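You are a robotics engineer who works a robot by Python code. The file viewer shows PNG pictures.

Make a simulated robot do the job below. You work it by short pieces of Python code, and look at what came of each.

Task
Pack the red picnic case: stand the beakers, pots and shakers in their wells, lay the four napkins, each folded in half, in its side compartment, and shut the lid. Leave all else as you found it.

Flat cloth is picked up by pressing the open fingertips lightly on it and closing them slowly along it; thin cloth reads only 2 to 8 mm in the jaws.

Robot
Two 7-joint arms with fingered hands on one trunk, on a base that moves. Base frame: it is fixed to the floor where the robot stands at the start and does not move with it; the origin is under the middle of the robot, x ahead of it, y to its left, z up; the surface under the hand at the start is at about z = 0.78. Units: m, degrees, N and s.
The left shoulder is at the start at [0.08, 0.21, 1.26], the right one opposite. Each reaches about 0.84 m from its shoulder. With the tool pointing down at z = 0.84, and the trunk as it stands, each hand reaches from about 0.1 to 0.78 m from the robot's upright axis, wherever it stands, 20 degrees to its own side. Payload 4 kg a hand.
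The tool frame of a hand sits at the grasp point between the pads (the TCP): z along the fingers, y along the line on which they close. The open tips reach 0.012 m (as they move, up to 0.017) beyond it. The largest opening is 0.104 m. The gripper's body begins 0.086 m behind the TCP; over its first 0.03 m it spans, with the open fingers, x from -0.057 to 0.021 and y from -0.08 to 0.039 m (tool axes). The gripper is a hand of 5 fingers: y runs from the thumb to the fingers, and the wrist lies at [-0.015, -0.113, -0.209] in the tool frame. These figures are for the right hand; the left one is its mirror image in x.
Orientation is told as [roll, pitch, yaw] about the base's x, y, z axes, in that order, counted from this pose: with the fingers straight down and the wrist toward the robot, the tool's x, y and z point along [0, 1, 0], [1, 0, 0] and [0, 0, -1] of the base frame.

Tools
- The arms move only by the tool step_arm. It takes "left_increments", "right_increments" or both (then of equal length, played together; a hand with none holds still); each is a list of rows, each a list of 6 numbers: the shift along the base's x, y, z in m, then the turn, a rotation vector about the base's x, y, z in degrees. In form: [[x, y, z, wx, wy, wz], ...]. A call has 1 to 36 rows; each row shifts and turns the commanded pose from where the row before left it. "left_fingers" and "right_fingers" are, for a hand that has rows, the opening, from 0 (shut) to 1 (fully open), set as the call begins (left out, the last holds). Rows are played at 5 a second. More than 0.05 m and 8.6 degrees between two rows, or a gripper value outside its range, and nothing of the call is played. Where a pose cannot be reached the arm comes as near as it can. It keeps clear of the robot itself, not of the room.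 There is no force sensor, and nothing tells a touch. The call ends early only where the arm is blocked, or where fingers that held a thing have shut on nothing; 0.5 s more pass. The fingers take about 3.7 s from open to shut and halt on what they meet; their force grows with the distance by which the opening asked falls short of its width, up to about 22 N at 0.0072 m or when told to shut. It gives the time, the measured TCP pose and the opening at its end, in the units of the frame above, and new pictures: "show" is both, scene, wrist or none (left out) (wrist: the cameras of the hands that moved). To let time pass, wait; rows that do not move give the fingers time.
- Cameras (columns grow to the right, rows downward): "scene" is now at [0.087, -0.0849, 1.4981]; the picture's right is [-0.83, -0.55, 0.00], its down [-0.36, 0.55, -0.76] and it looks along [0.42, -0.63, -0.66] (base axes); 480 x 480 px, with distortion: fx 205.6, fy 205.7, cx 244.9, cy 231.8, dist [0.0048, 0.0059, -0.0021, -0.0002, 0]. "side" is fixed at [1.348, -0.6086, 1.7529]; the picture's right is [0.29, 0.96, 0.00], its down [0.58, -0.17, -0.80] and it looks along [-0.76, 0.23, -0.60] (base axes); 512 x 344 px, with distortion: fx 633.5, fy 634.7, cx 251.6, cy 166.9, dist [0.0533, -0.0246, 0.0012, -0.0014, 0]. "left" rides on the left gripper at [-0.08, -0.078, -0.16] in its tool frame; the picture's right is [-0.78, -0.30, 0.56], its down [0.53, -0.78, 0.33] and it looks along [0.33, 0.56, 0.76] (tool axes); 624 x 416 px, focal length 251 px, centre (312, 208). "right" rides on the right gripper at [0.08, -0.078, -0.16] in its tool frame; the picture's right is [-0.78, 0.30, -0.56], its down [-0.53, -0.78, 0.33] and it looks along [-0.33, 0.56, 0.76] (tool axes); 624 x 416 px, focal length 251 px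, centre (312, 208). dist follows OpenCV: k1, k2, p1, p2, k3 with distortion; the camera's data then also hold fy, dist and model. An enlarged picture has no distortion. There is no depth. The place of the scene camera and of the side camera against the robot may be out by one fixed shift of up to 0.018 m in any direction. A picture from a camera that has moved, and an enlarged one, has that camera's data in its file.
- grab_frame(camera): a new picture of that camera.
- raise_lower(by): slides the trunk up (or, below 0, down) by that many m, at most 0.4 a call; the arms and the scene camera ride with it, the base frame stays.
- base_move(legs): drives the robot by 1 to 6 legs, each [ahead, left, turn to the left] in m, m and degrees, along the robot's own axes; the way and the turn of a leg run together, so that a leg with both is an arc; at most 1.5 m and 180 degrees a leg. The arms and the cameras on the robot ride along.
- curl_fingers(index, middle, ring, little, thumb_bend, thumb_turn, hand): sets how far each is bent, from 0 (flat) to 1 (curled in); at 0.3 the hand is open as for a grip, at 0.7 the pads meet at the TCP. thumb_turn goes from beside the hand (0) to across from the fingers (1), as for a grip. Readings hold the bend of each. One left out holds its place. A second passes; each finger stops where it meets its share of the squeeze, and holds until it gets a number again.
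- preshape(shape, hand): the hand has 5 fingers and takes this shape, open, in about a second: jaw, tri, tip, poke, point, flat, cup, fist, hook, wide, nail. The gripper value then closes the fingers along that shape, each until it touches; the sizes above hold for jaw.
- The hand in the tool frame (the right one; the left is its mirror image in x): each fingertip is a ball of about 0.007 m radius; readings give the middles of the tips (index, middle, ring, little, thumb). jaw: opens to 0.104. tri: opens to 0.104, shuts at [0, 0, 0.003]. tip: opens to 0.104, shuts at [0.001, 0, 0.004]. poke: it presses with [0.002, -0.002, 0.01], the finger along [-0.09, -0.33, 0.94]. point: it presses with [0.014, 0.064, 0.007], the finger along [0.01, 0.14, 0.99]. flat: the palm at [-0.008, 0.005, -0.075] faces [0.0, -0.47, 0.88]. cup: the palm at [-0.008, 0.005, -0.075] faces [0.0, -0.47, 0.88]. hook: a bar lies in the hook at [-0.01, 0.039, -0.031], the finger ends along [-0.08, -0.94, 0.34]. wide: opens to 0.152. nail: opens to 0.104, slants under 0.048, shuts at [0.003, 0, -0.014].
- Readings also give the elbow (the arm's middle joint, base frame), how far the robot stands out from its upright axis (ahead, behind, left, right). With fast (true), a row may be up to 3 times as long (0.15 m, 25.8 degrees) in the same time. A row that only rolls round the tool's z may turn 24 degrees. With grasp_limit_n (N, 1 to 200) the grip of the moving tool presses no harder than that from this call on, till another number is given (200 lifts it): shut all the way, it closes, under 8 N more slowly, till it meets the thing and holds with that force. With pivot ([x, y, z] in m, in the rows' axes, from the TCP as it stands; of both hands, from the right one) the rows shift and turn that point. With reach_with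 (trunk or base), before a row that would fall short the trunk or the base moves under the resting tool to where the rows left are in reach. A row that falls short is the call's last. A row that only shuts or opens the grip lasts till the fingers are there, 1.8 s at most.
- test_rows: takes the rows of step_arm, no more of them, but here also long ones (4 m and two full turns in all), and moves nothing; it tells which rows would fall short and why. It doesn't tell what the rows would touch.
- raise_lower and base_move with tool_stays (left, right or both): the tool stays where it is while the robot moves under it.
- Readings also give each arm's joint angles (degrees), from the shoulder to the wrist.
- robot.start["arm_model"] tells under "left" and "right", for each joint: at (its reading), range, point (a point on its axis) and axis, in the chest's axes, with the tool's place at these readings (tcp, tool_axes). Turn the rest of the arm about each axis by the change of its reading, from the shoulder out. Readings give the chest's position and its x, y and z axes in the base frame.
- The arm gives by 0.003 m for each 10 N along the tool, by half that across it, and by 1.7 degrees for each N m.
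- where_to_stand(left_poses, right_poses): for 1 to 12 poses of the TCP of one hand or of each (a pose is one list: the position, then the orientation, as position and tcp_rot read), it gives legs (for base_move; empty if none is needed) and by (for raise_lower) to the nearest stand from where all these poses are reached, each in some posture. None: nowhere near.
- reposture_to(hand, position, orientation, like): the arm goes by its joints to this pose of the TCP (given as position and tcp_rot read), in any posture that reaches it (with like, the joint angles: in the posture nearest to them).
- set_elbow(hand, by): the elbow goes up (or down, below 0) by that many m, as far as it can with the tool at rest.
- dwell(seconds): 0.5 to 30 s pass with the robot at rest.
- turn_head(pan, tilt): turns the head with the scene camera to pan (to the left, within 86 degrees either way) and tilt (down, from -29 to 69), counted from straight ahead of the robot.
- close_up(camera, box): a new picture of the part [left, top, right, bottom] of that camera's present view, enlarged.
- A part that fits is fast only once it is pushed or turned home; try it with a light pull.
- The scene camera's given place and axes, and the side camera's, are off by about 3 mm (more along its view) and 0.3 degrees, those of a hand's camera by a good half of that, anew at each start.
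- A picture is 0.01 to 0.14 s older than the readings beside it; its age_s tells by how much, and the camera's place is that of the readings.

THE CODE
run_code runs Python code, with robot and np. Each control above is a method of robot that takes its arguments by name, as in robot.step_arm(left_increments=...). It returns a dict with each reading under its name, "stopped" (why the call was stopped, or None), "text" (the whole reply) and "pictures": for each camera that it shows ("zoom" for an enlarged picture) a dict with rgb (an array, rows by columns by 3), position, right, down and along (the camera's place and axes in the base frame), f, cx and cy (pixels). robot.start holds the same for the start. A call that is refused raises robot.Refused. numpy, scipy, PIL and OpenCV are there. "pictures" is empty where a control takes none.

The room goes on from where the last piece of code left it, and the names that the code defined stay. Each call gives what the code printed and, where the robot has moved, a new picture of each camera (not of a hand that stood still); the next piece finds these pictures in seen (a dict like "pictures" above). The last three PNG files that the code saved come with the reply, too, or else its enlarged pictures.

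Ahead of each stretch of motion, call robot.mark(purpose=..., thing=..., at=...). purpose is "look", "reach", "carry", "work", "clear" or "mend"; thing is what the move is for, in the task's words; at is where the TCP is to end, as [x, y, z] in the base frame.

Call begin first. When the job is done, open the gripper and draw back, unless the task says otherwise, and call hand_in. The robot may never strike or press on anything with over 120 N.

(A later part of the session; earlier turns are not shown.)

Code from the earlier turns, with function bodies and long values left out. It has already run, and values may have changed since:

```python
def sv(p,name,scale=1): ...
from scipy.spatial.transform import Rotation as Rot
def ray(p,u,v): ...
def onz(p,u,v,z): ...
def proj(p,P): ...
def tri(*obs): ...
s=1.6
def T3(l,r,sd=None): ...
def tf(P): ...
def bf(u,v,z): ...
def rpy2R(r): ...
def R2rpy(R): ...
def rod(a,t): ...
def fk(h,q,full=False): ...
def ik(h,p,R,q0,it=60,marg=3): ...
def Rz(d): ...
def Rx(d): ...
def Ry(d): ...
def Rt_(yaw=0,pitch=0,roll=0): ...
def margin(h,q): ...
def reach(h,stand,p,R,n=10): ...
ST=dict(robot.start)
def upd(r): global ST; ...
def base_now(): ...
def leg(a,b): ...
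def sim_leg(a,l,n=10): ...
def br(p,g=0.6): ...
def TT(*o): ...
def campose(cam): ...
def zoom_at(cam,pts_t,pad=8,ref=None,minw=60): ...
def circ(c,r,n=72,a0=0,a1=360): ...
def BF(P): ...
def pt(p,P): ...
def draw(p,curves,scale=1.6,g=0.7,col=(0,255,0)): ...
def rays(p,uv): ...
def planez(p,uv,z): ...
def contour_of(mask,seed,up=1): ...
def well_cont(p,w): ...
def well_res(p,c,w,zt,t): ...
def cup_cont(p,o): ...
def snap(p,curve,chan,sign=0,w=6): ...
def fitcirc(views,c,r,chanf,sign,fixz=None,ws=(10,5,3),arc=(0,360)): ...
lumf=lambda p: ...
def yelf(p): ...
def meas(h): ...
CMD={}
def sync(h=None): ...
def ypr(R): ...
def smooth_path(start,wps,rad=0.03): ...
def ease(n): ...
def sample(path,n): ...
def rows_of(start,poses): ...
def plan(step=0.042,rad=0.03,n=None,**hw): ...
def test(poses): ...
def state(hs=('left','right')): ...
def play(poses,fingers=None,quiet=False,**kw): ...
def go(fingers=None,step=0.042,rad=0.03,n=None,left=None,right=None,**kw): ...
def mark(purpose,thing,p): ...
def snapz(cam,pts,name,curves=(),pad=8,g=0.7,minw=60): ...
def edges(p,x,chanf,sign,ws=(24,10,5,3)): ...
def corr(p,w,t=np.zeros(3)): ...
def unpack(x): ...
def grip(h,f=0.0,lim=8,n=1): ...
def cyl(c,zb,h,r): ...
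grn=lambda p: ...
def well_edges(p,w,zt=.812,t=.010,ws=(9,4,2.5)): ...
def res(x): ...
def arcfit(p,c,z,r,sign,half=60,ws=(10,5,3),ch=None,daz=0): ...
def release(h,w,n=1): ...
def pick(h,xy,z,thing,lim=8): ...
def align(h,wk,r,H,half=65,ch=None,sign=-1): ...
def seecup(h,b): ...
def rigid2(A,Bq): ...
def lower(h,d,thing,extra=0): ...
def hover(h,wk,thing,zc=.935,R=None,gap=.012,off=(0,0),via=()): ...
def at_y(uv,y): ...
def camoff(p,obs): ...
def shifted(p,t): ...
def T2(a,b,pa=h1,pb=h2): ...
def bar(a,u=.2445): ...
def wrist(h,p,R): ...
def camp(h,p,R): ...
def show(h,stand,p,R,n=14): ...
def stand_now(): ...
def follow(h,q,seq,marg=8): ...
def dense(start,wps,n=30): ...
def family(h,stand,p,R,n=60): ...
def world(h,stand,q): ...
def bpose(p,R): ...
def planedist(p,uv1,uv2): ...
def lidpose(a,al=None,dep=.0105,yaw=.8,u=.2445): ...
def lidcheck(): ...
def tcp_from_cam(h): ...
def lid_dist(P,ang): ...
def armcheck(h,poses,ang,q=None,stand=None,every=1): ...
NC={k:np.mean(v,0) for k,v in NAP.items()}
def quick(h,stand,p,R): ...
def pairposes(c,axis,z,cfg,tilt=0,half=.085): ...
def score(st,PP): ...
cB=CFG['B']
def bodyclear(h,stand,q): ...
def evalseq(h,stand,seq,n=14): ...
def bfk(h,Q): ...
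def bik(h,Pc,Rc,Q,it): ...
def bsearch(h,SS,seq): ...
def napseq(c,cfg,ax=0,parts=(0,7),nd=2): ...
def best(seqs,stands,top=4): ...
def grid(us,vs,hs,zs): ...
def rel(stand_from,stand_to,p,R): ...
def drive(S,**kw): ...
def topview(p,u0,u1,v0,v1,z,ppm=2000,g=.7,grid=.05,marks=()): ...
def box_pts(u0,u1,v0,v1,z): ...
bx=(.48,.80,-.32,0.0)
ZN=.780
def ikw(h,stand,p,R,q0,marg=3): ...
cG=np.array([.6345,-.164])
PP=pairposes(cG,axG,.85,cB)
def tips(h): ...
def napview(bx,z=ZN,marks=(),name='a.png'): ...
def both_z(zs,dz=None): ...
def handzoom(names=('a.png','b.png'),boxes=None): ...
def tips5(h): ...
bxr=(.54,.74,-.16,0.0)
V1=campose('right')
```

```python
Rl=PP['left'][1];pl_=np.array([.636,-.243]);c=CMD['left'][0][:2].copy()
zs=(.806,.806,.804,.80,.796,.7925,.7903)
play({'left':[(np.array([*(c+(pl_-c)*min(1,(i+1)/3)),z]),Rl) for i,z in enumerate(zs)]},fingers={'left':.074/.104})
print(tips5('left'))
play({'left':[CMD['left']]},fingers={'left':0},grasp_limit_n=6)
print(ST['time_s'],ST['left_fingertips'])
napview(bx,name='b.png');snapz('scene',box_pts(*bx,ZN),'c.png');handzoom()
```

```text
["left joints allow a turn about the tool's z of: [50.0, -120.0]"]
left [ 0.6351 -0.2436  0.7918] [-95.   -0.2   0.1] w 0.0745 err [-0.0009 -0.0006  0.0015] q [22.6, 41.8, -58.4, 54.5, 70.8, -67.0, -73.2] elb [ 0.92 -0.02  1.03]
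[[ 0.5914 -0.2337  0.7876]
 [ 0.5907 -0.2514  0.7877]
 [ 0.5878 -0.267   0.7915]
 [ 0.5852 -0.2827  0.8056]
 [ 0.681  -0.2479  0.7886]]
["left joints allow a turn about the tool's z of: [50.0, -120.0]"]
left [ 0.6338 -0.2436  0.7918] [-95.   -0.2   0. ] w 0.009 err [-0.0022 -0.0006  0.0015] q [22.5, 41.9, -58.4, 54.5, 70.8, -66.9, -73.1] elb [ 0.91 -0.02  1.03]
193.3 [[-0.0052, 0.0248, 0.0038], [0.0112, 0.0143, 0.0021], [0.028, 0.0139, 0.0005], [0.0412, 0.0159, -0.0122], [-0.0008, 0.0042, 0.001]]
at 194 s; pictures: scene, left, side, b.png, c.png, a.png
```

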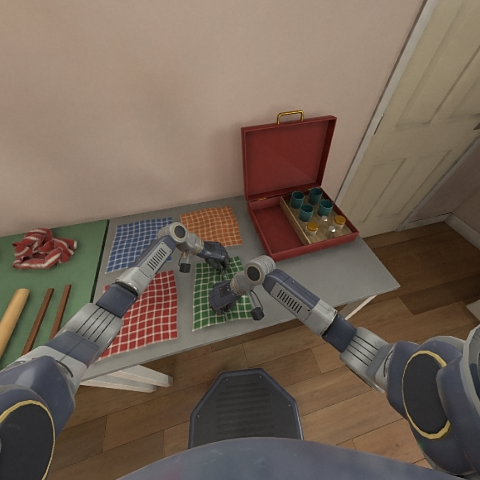

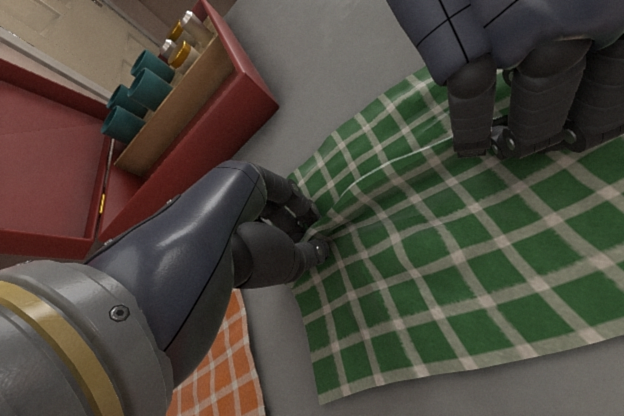

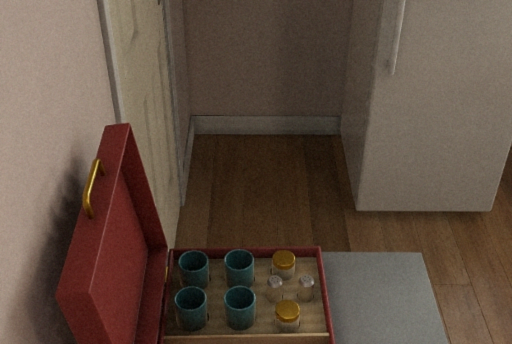

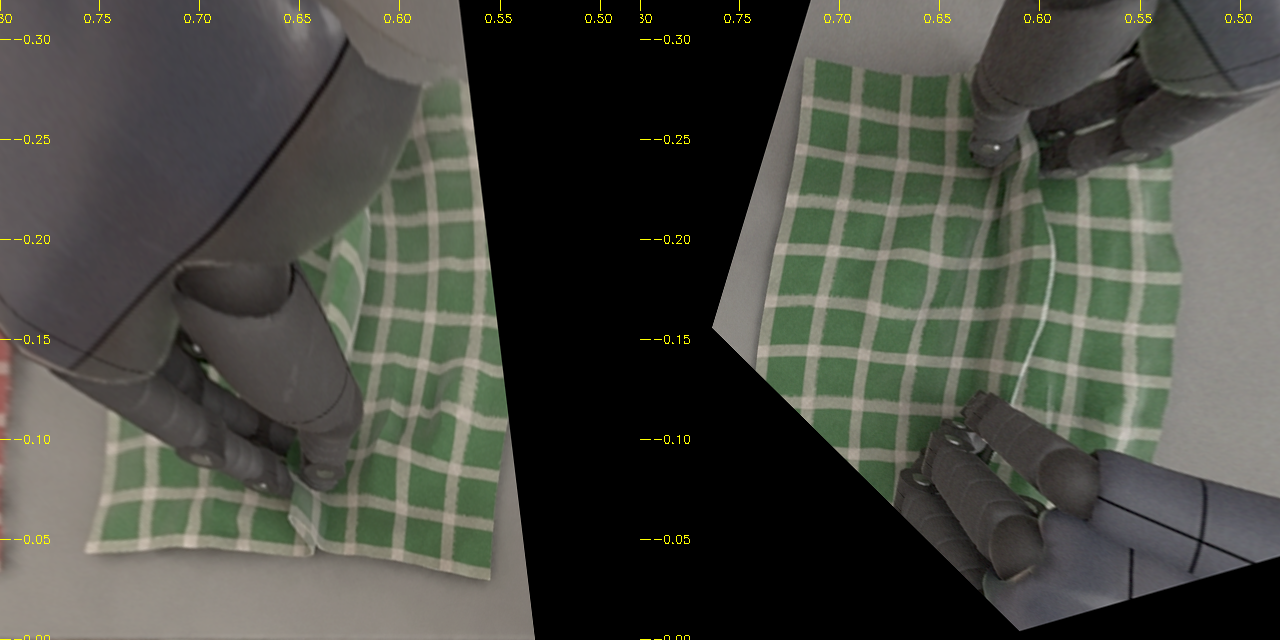

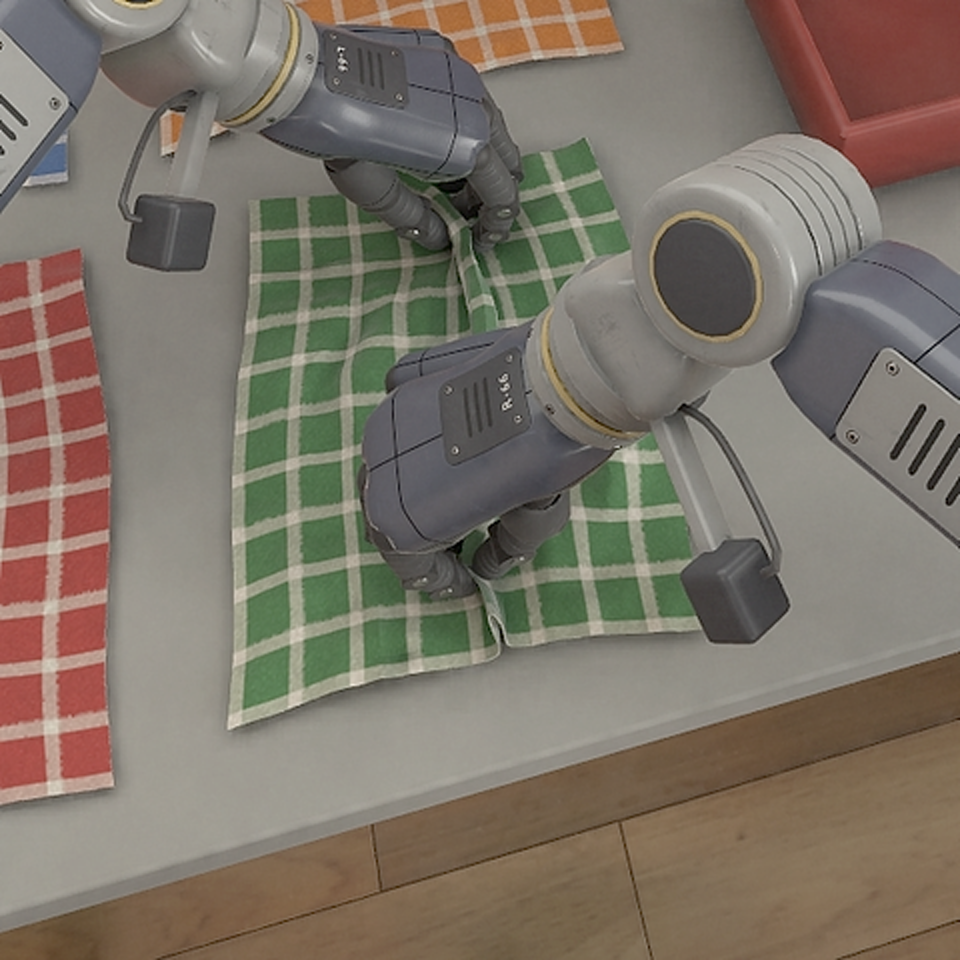

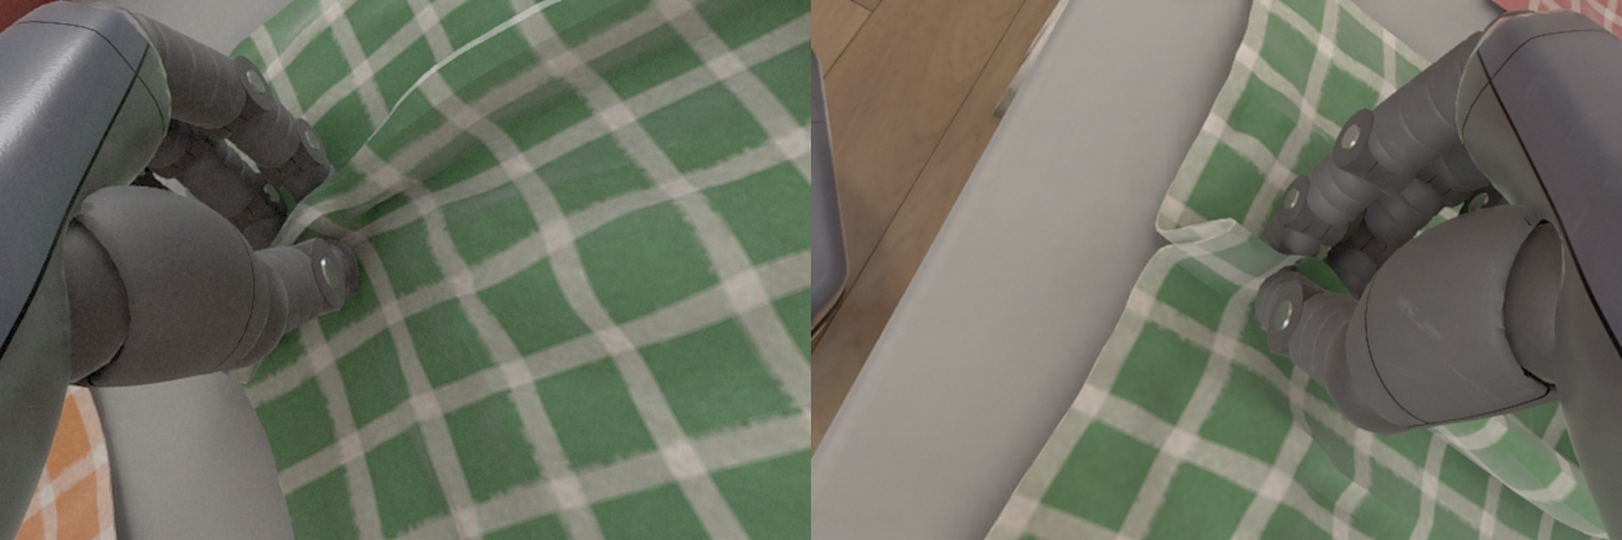

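```python
play({'left':[CMD['left']]},fingers={'left':0},grasp_limit_n=14);print(ST['left_fingertips'])
mark('work','green napkin',(*cG,.92))
play(both_z((.794,.80,.81,.825,.843,.862,.882,.902,.915,.92)))
print(ST['left_fingertips'],ST['right_fingertips'])
handzoom();snapz('scene',box_pts(.52,.75,-.3,-.02,.8)+[[.63,-.25,.95]],'c.png')
```

```text
["left joints allow a turn about the tool's z of: [50.0, -120.0]"]
left [ 0.6344 -0.2433  0.7914] [-95.   -0.1   0. ] w 0.0088 err [-0.0016 -0.0003  0.0011] q [22.5, 41.9, -58.4, 54.5, 70.8, -67.0, -73.1] elb [ 0.92 -0.02  1.03]
[[-0.0064, 0.0213, 0.0028], [0.0112, 0.0143, 0.0021], [0.028, 0.0139, 0.0005], [0.0423, 0.0167, -0.0117], [-0.0007, 0.0054, 0.0013]]
["left joints allow a turn about the tool's z of: [110.0, -120.0]", "right joints allow a turn about the tool's z of: [120.0, -160.0]"]
left [ 0.6357 -0.2431  0.9202] [-95.    0.1   0. ] w 0.0085 err [-0.0003 -0.0001  0.0002] q [26.5, 49.8, -57.0, 71.8, 71.4, -80.5, -56.8] elb [ 0.94 -0.04  1.06]
right [ 0.6425 -0.0795  0.9186] [85.1 -0.3 -0.3] w 0.0013 err [-0.     -0.001  -0.0014] q [24.0, 32.9, -65.8, 99.9, 57.2, -83.2, -41.3] elb [0.34 0.12 1.  ]
[[-0.0064, 0.0213, 0.0028], [0.0126, 0.0147, 0.0038], [0.028, 0.0139, 0.0005], [0.0423, 0.0167, -0.0117], [-0.0006, 0.0066, -0.0003]] [[0.0067, 0.0069, 0.0036], [-0.0113, 0.0039, 0.0029], [-0.0272, 0.0002, 0.0003], [-0.0433, 0.0026, -0.0125], [0.0009, -0.0048, 0.0012]]
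at 198 s; pictures: scene, right, left, side, a.png, c.png
```

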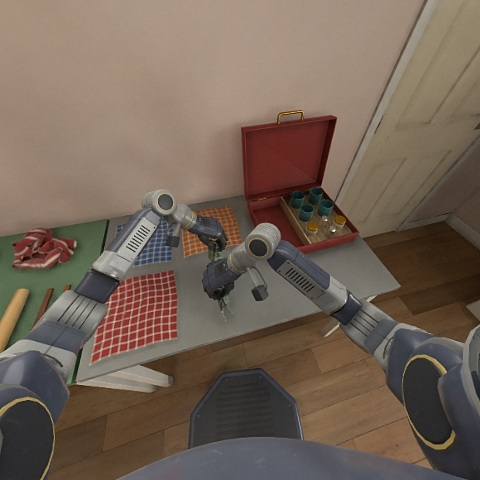

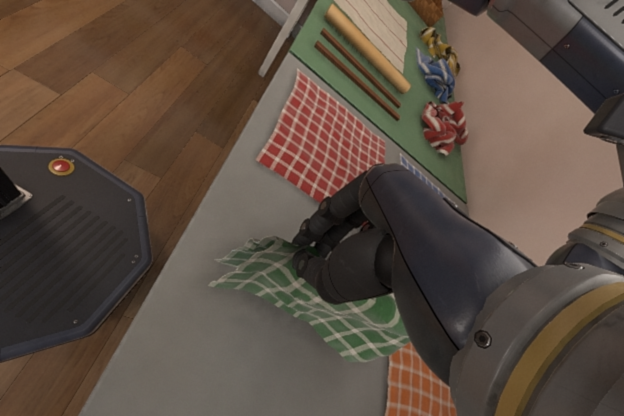

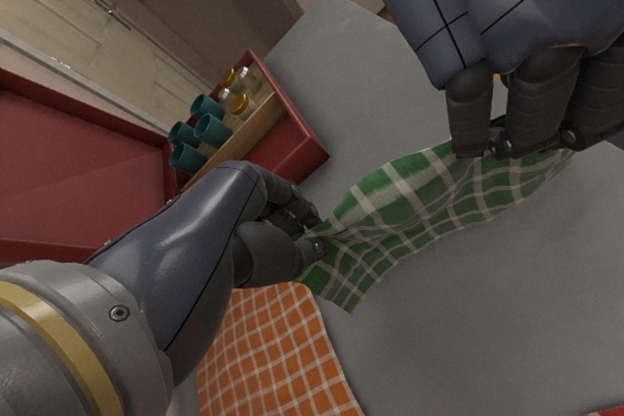

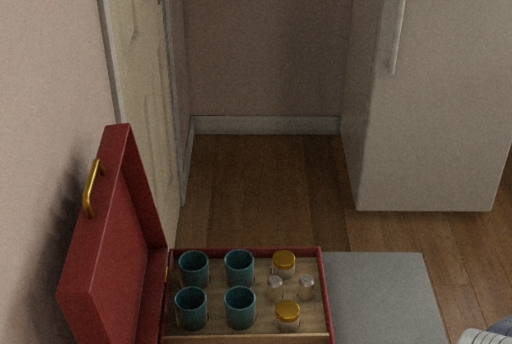

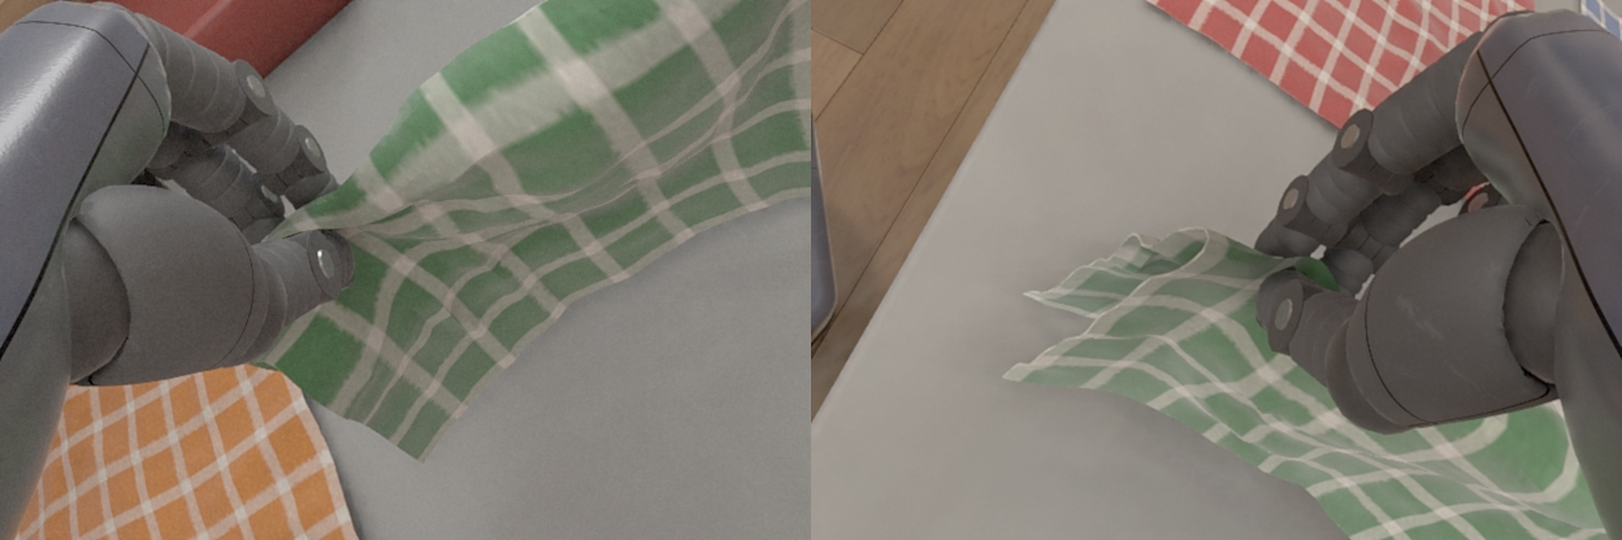

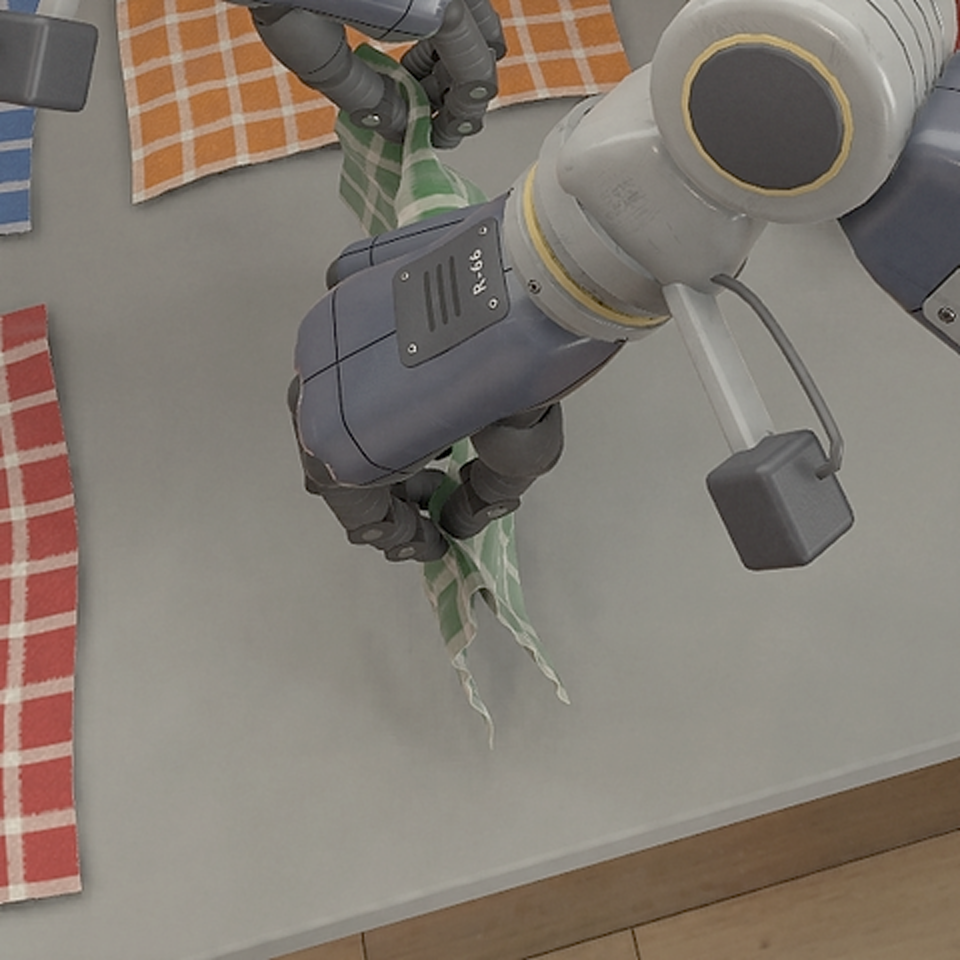

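```python
a=zoom_at('scene',box_pts(.60,.69,-.12,.0,.8)+[[.64,-.08,.92]]);b=robot.close_up(camera='right',box=[174,160,384,340])['pictures']['zoom']
def pinch(h):
    p,R=CMD[h];f=np.array(ST[h+'_fingertips']);return p+R@np.array([0,(f[4,1]+min(f[0,1],f[1,1]))/2,0])
class Pair:
    def __init__(s):
        a,b=pinch('left'),pinch('right');s.c=(a+b)/2;d=a-b;s.ax=np.degrees(np.arctan2(d[0],-d[1]));M=Rz(s.ax)
        s.rel={h:(M.T@(CMD[h][0]-s.c),M.T@CMD[h][1]) for h in CMD};s.cur=(s.c.copy(),s.ax,0.);print('pair',s.c,round(s.ax,1),np.linalg.norm(d).round(3))
    def at(s,c,ax=0,tilt=0):
        M=Rz(ax)@Ry(tilt);return {h:(np.array(c)+M@r[0],M@r[1]) for h,r in s.rel.items()}
    def path(s,wps,step=.035,rad=.03,n=None):
        Mx=lambda w:Rz(w[1])@Ry(w[2]);pa=smooth_path((s.cur[0],Mx(s.cur)),[(np.array(w[0]),Mx(w)) for w in wps],rad)
        if n is None:
            n=1
            while pa[0][-1]*np.max(np.diff(np.r_[0,ease(n)]))>step:n+=1
        S=sample(pa,n);return {h:[(c+M@r[0],M@r[1]) for c,M in S] for h,r in s.rel.items()}
    def go(s,wps,step=.035,rad=.03,n=None,check=True,**kw):
        pl=s.path(wps,step,rad,n)
        if check:
            tx=test(pl)
            if 'every row' not in tx.split('\n')[0]: print(tx);raise Exception('reach')
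        r=play(pl,**kw);s.cur=(np.array(wps[-1][0],float),wps[-1][1],wps[-1][2]);return r
    def rebase(s):
        h='left';r=s.rel[h];M=CMD[h][1]@r[1].T;c=np.mean([CMD[k][0]-M@s.rel[k][0] for k in CMD],0)
        y,p_,_=Rot.from_matrix(M).as_euler('ZYX',degrees=True);s.cur=(c,y,p_);print('pair now',c,round(y,1),round(p_,1))
PR=Pair();SO=(.53,.05,-15,1.26);sn=stand_now()
c,M=rel(sn,SO,(.48,-.355,.97),np.eye(3));ax=np.degrees(np.arctan2(M[1,0],M[0,0]));print(c,ax)
for h in CMD:
    seq=[(sn,*x) for x in PR.path([(c,ax,0)])[h]];PRs=PR.cur;PR.cur=(np.array([.48,-.355,.97]),0,0)
    seq+=[(SO,*x) for x in PR.path([((.30,-.369,.96),0,5),((.295,-.369,.89),0,10),((.385,-.369,.825),0,30),((.43,-.369,.92),0,25)])[h]];PR.cur=PRs
    o=follow(h,ST[h+'_joint angles'],seq,marg=2);print(h,min(margin(h,x[0]) for x in o),max(x[1] for x in o),o[-6][0].round(),o[-6][2].round(2))
sv(br(a),'a.png',2);sv(br(b),'b.png',1.6);HANG=(a,b)
```

```text
pair [ 0.6337 -0.1603  0.92  ] -5.8 0.164
[ 0.6489 -0.1301  0.97  ] 4.900000000000006
left 29.64325122800578 0.00014862797027491125 [ 19.  33. -50.  61.  82. -54. -74.] [ 0.74 -0.23  1.  ]
right 9.859378639460814 0.00015472489355337652 [ 35.  34. -77.  95.  45. -94. -57.] [ 0.17 -0.06  1.01]
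at 198 s; pictures: a.png, b.png
```

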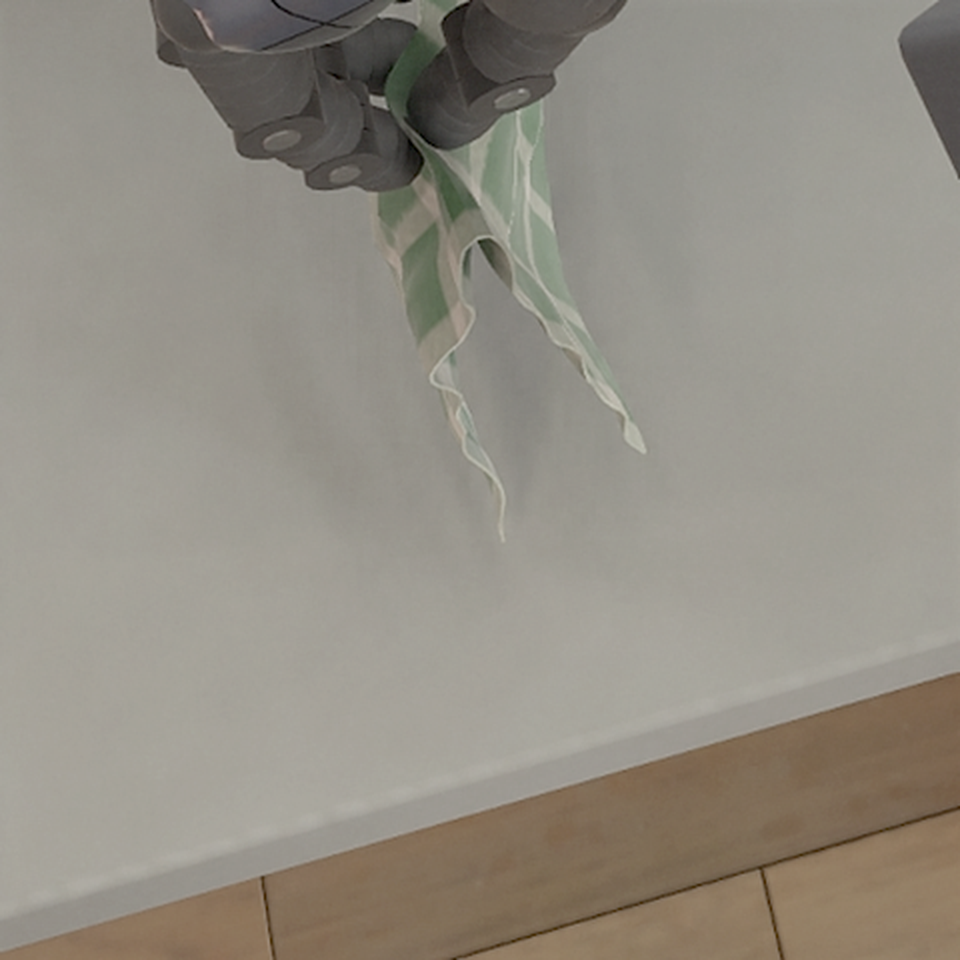

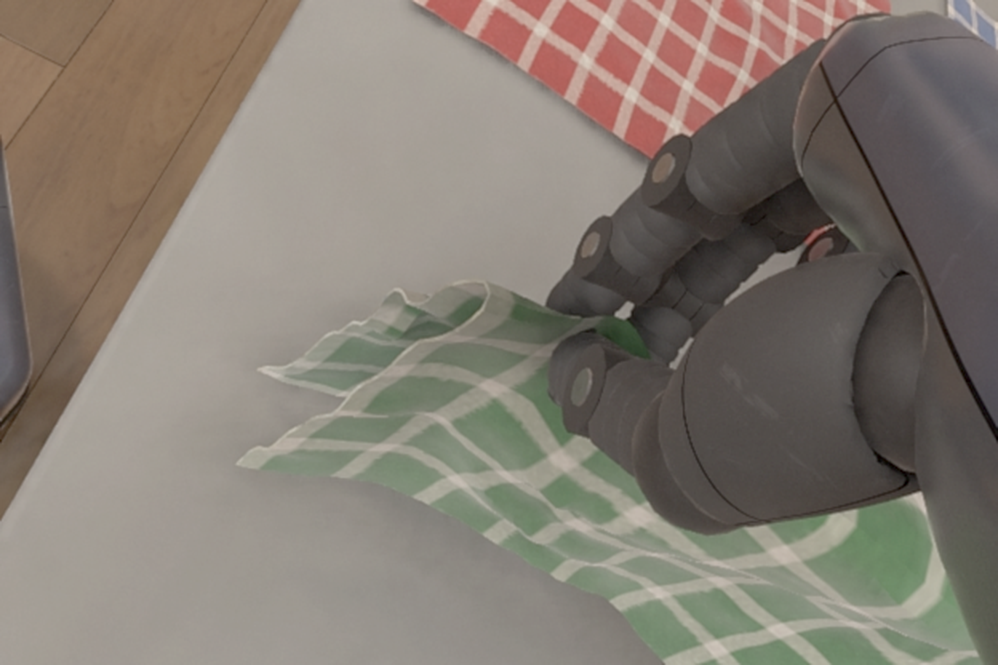

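```python
for nm,(x,y) in dict(plus=((503,542),(259,370)),minus=((645,454),(236,463)),ridge=((480,237),(478,281)),thumbjoint=((512,98),(582,385))).items(): print(nm,TT((HANG[0],x[0]/2,x[1]/2),(HANG[1],y[0]/s,y[1]/s)))
def layK(): return [((.305,-.369,.945),0,0),((.297,-.369,.885),0,6),((.385,-.369,.825),0,30),((.43,-.369,.91),0,20)]
def simstand(SO,nxt=None):
    c,M=rel(sn,SO,(.48,-.355,.96),np.eye(3));ax=np.degrees(np.arctan2(M[1,0],M[0,0]));out=[]
    A=PR.path([(c,ax,0)],n=4);PRs=PR.cur;PR.cur=(np.array([.48,-.355,.96]),0,0);Bq=PR.path(layK(),n=14);PR.cur=PRs
    for h in CMD:
        seq=[(sn,*x) for x in A[h]]+[(SO,*x) for x in Bq[h]]
        if nxt is not None: seq+=[(SO,*x) for x in dense(Bq[h][-1],[pairposes(nxt,0,.89,cB)[h],pairposes(nxt,0,.79,cB)[h]],7)]
        o=follow(h,ST[h+'_joint angles'],seq,marg=1);out.append(round(min(margin(h,x[0]) for x in o)-1000*max(x[1] for x in o)))
    return out
R_=[(simstand(S,NC['orange']),S) for S in grid((.48,.52,.56,.60),(.03,.06,.09),(-35,-25,-15),(1.26,1.31))]
R_.sort(key=lambda r:-min(r[0]))
for r in R_[:8]: print(r)
print([r for r in R_ if r[1][3]==1.26][:4])
```

```text
plus (array([ 0.6412, -0.0382,  0.8099]), [0.0015, 0.0015])
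minus (array([ 0.6113, -0.0368,  0.8436]), [0.0015, 0.0015])
ridge (array([ 0.6342, -0.0455,  0.9411]), [0.0038, 0.0038])
thumbjoint (array([ 0.6248, -0.0692,  0.9402]), [0.0031, 0.0031])
([23, 20], (0.52, 0.03, -25, 1.31))
([19, 18], (0.48, 0.03, -25, 1.26))
([25, 18], (0.48, 0.03, -15, 1.31))
([20, 18], (0.48, 0.06, -15, 1.31))
([19, 18], (0.48, 0.09, -15, 1.26))
([29, 18], (0.56, 0.06, -25, 1.31))
([26, 18], (0.6, 0.03, -35, 1.31))
([17, 19], (0.52, 0.03, -35, 1.26))
[([19, 18], (0.48, 0.03, -25, 1.26)), ([19, 18], (0.48, 0.09, -15, 1.26)), ([17, 19], (0.52, 0.03, -35, 1.26)), ([25, 17], (0.52, 0.06, -25, 1.26))]
at 198 s; pictures: none, as the robot has not moved
```

```python
SO=(.52,.06,-25,1.26)
c,M=rel(sn,SO,(.485,-.355,.965),np.eye(3));ax=np.degrees(np.arctan2(M[1,0],M[0,0]));print(c,ax)
mark('carry','green napkin',(.385,-.369,.825))
PR.go([(c,ax,0)],step=.03)
drive(SO);PR.rebase();print(ST['left_fingertips'],ST['right_fingertips'])
handzoom()
cbx=(.24,.48,-.56,-.19)
sv(np.hstack([topview(campose(k),*cbx,.835,ppm=1800) for k in ('left','right','scene')]),'b.png')
```

```text
[ 0.737  -0.1324  0.965 ] 14.900000000000006
["left joints allow a turn about the tool's z of: [150.0, -110.0]", "right joints allow a turn about the tool's z of: [110.0, -150.0]"]
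left [ 0.7677 -0.2091  0.9644] [-74.4  -0.1   0. ] w 0.0085 err [-0.0007 -0.0002 -0.0006] q [53.8, 40.4, -56.3, 97.4, 64.8, -91.0, -43.4] elb [1.   0.04 1.02]
right [ 0.716  -0.0534  0.9628] [105.7  -0.3  -0.2] w 0.0013 err [-0.0003 -0.0006 -0.0022] q [4.5, 45.8, -61.3, 93.2, 69.9, -86.2, -44.3] elb [0.37 0.04 1.04]
stand [  0.519   0.056 -25.4     1.26 ] []
left [ 0.4901 -0.4417  0.9643] [-89.6  -0.1   0. ] w 0.0085 err [0. 0. 0.] q [53.7, 40.5, -56.2, 97.2, 64.9, -90.9, -43.4] elb [ 0.78 -0.26  1.02]
right [ 0.4813 -0.2775  0.963 ] [90.6 -0.3 -0.1] w 0.0013 err [0. 0. 0.] q [4.5, 45.9, -61.3, 93.2, 70.0, -86.2, -44.3] elb [ 0.18 -0.1   1.04]
pair now [ 0.4802 -0.3596  0.9637] -0.4 0.1
[[-0.0064, 0.0213, 0.0028], [0.0117, 0.0136, 0.004], [0.028, 0.0139, 0.0005], [0.0423, 0.0167, -0.0117], [-0.0006, 0.0066, -0.0003]] [[0.0067, 0.0069, 0.0036], [-0.0113, 0.0039, 0.0029], [-0.0272, 0.0002, 0.0003], [-0.0433, 0.0026, -0.0125], [0.0009, -0.0048, 0.0012]]
at 204 s; pictures: scene, right, left, side, a.png, b.png
```

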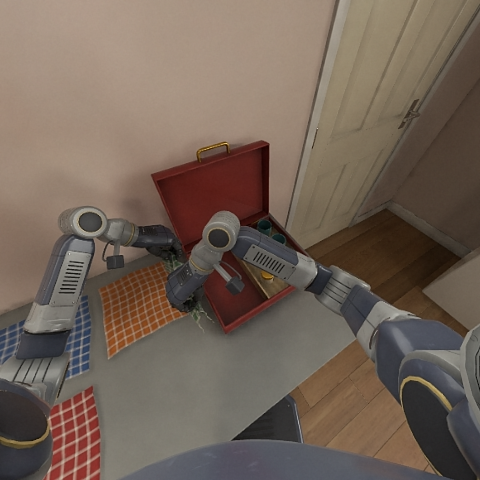

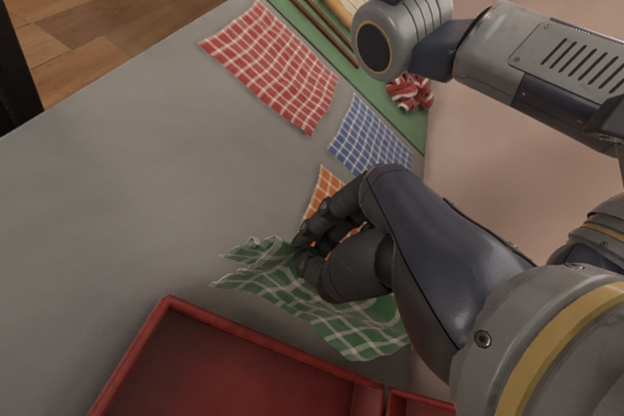

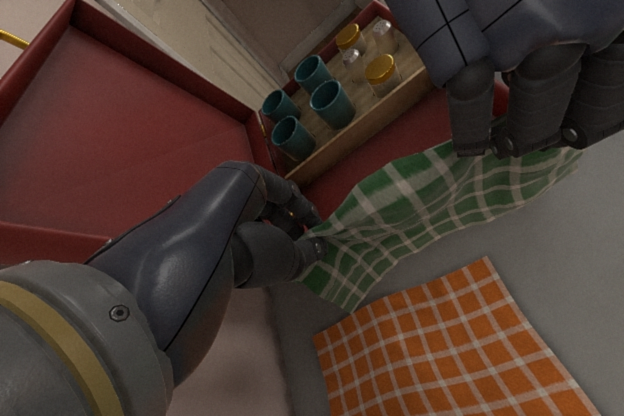

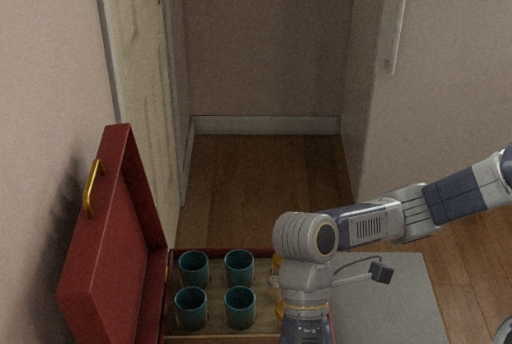

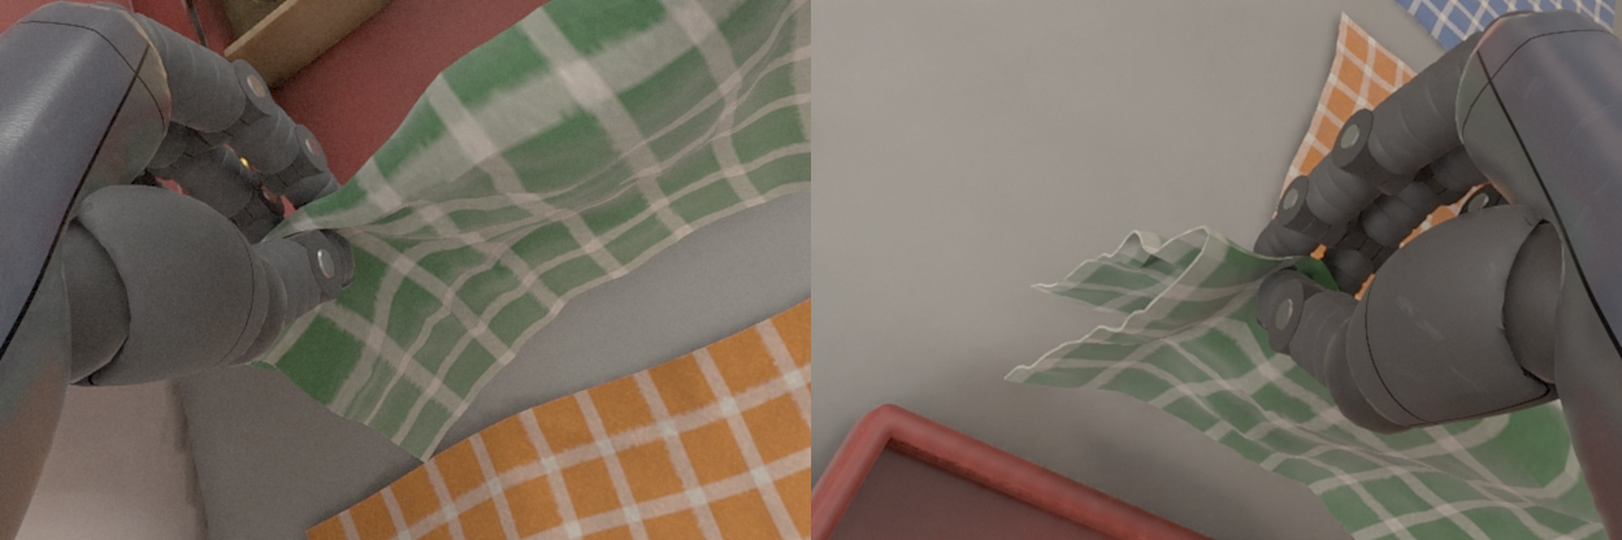

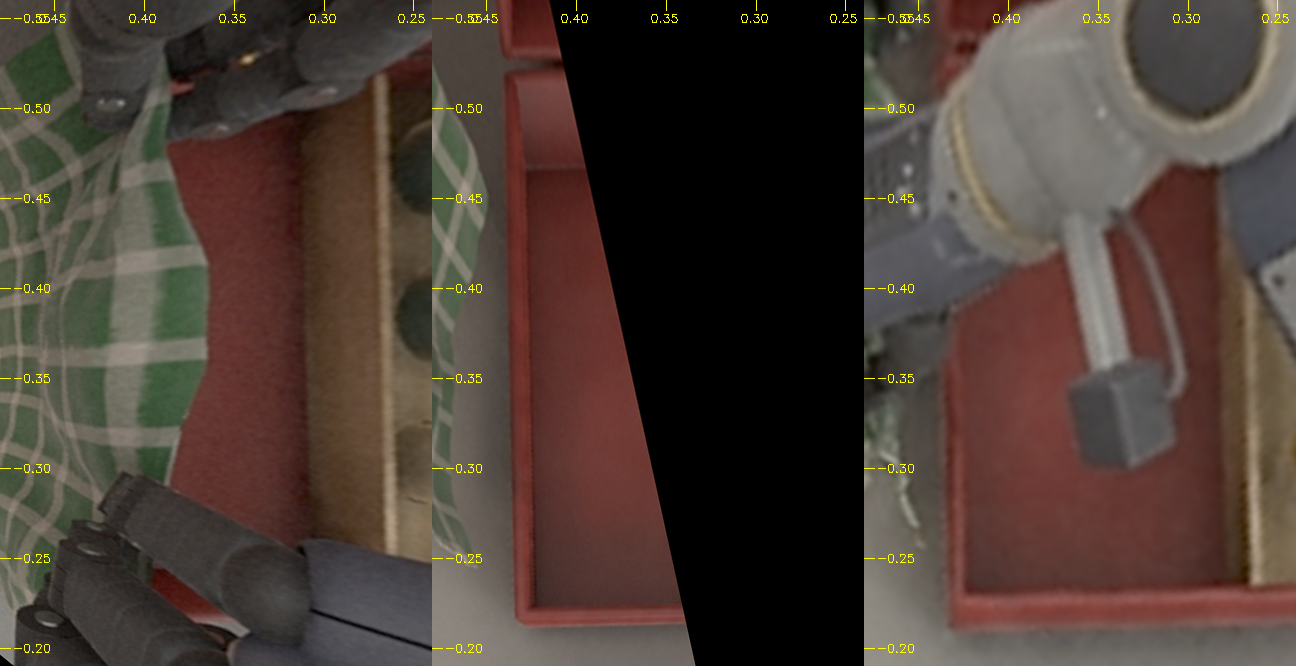

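```python
LV=-.364;AX=1.2
PR.go([((.345,LV,.962),AX,0),((.312,LV,.93),AX,0),((.288,LV,.897),AX,0)],step=.03,rad=.02)
handzoom()
def compview(z=.79,name='b.png',cams=('left','right','scene'),marks=()):
    pts=box_pts(.26,.44,-.53,-.21,.79)+box_pts(.26,.44,-.53,-.21,.84)
    sv(np.hstack([topview(campose(k) if k!='scene' else zoom_at('scene',pts),*cbx,z,ppm=1800,marks=marks) for k in cams]),name)
compview();snapz('scene',box_pts(.26,.44,-.53,-.21,.79)+box_pts(.26,.44,-.53,-.21,.9),'c.png')
```

```text
["left joints allow a turn about the tool's z of: [70.0, -120.0]", "right joints allow a turn about the tool's z of: [160.0, -120.0]"]
left [ 0.3012 -0.4458  0.8974] [-88.1   0.    0.2] w 0.0085 err [0.0009 0.     0.0004] q [20.3, 46.2, -57.0, 72.0, 56.3, -66.8, -31.7] elb [ 0.67 -0.31  1.04]
right [ 0.2877 -0.2815  0.8974] [92.  -0.2  0. ] w 0.0013 err [0.001  0.0003 0.0004] q [31.4, 40.5, -61.6, 83.4, 73.1, -97.1, -78.5] elb [ 0.13 -0.01  1.03]
at 207 s; pictures: scene, right, left, side, a.png, b.png, c.png
```

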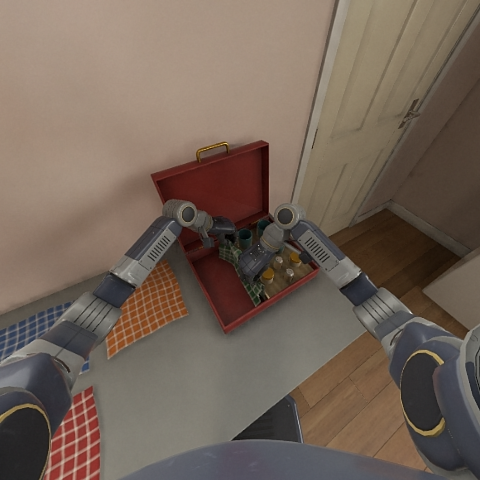

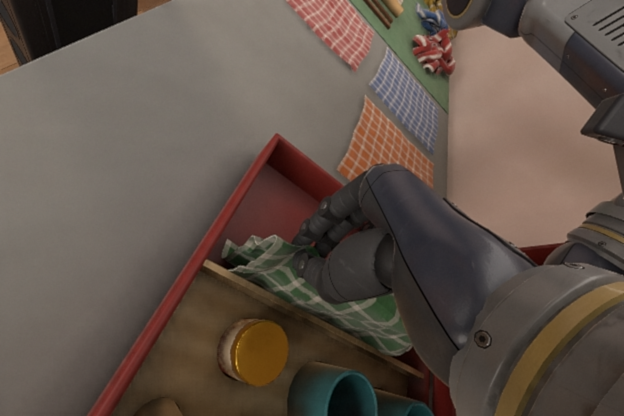

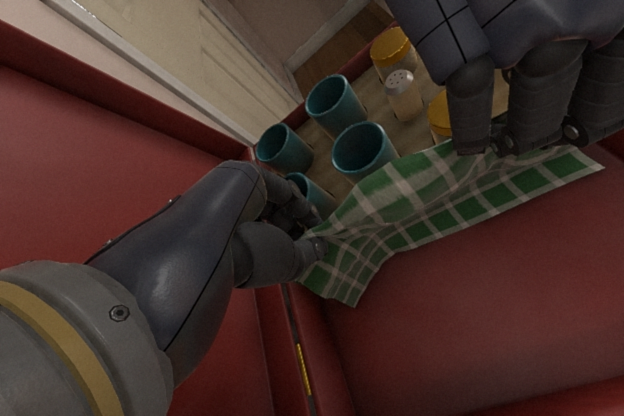

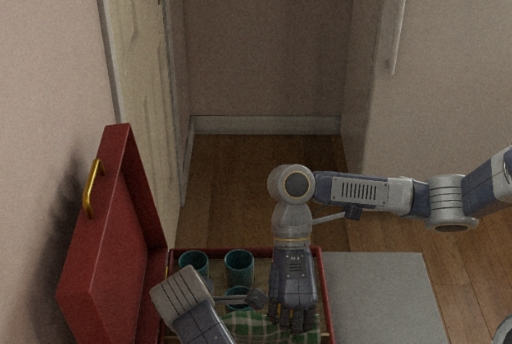

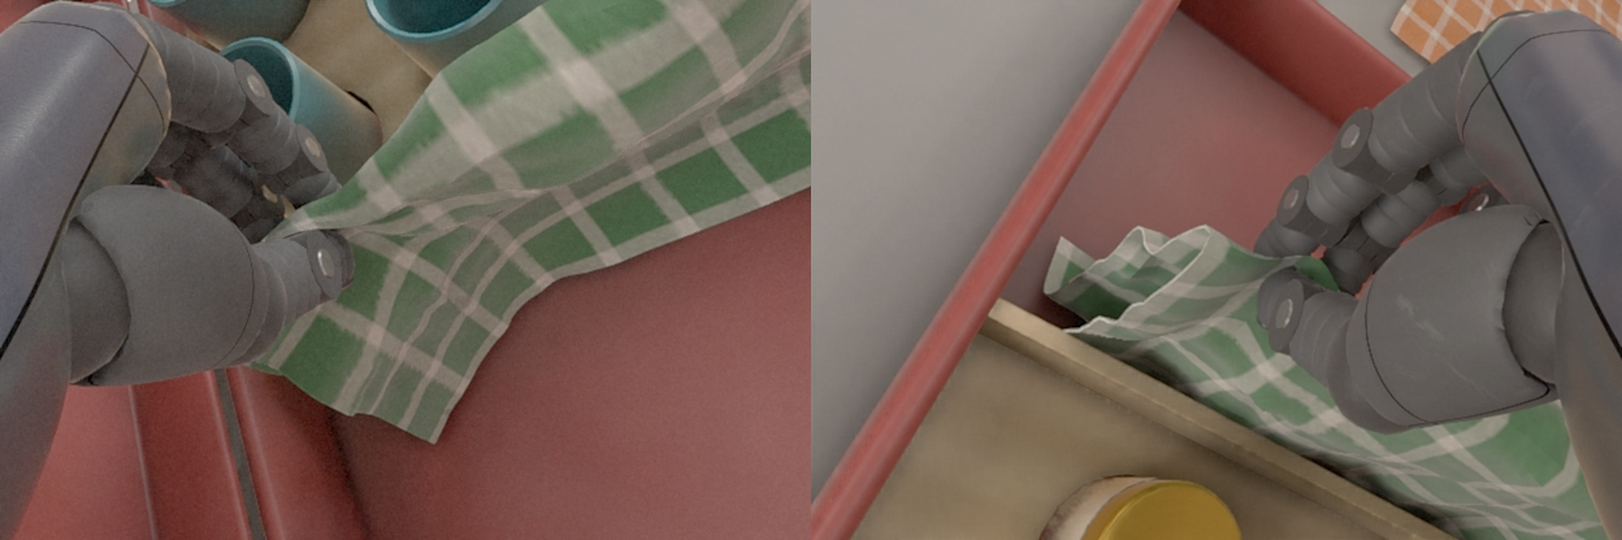

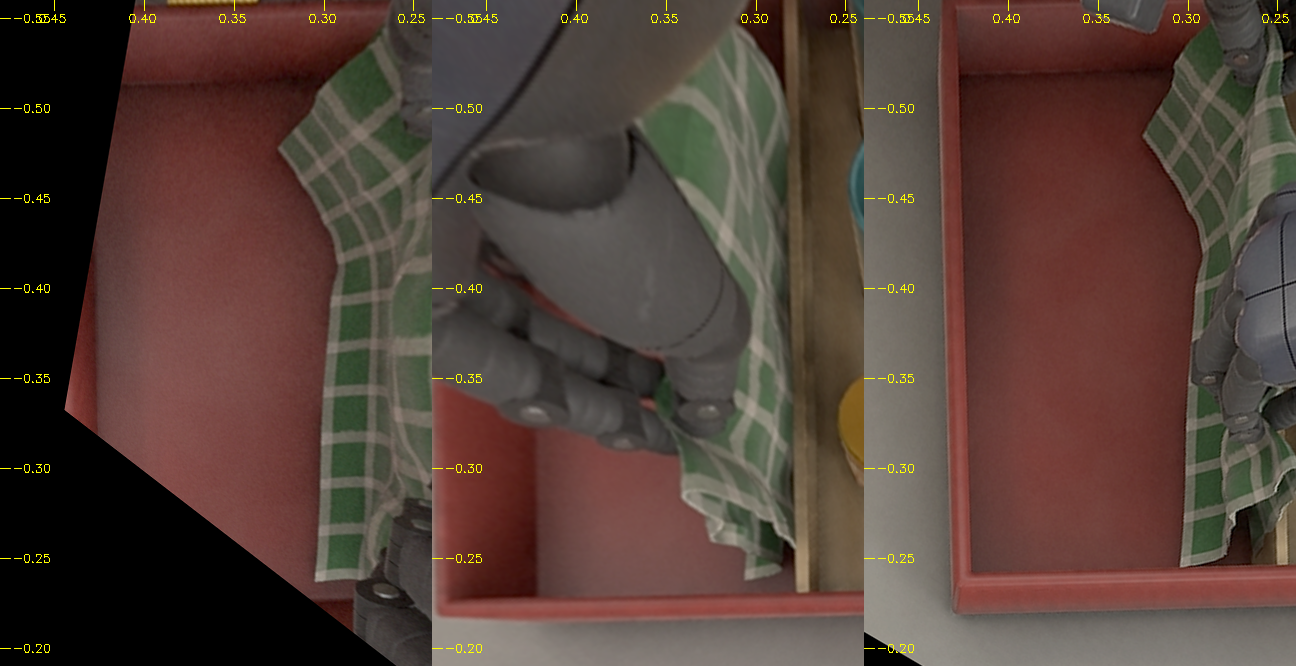

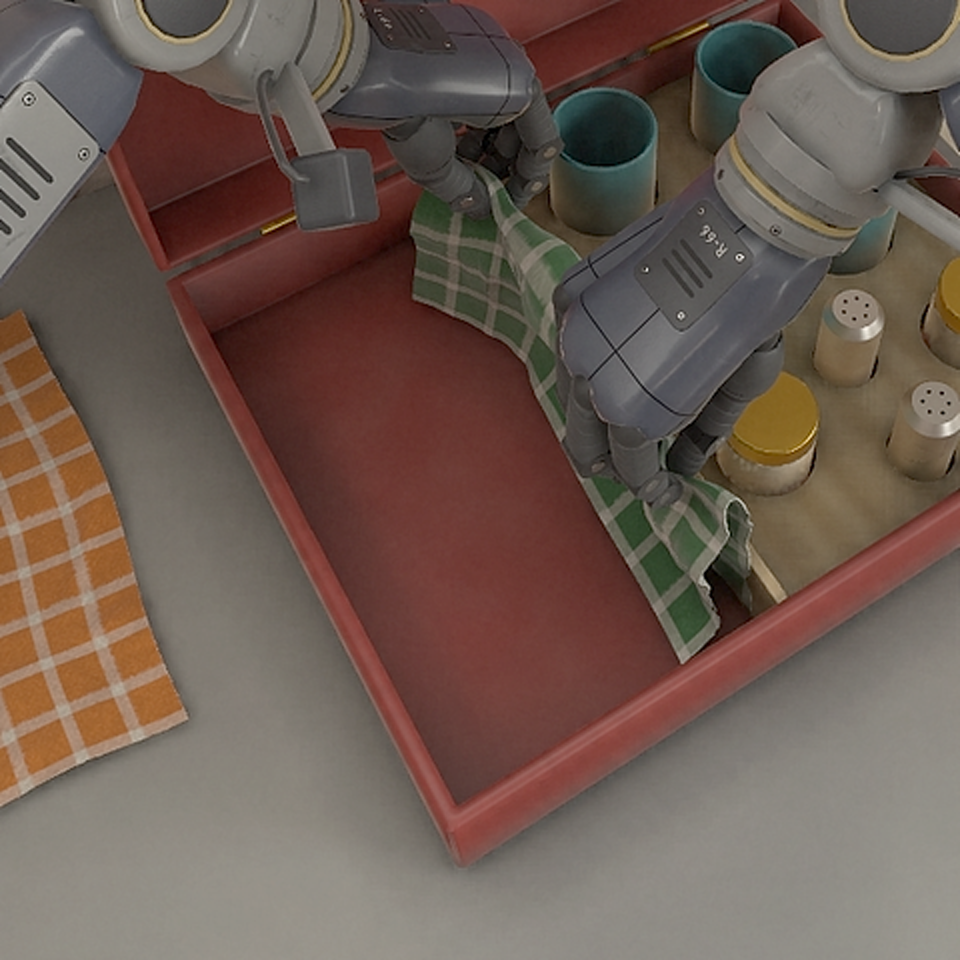

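```python
mark('mend','green napkin',(.288,LV,.922))
PR.go([((.288,LV,.922),AX,15)],step=.02)
handzoom();compview();snapz('scene',box_pts(.26,.44,-.53,-.21,.79)+box_pts(.26,.44,-.53,-.21,.9),'c.png')
```

```text
["left joints allow a turn about the tool's z of: [130.0, -120.0]", "right joints allow a turn about the tool's z of: [150.0, -140.0]"]
left [ 0.3007 -0.4462  0.9202] [-88.  -14.7  -0.1] w 0.0085 err [ 0.0007 -0.0003  0.001 ] q [27.1, 38.4, -53.1, 78.0, 63.3, -60.7, -42.5] elb [ 0.7  -0.28  1.02]
right [ 0.2876 -0.2821  0.9225] [92.  14.9 -0.1] w 0.0013 err [ 0.0009 -0.0004  0.0006] q [26.3, 46.0, -64.8, 91.1, 64.4, -100.1, -65.6] elb [ 0.12 -0.04  1.05]
at 209 s; pictures: scene, right, left, side, a.png, b.png, c.png
```

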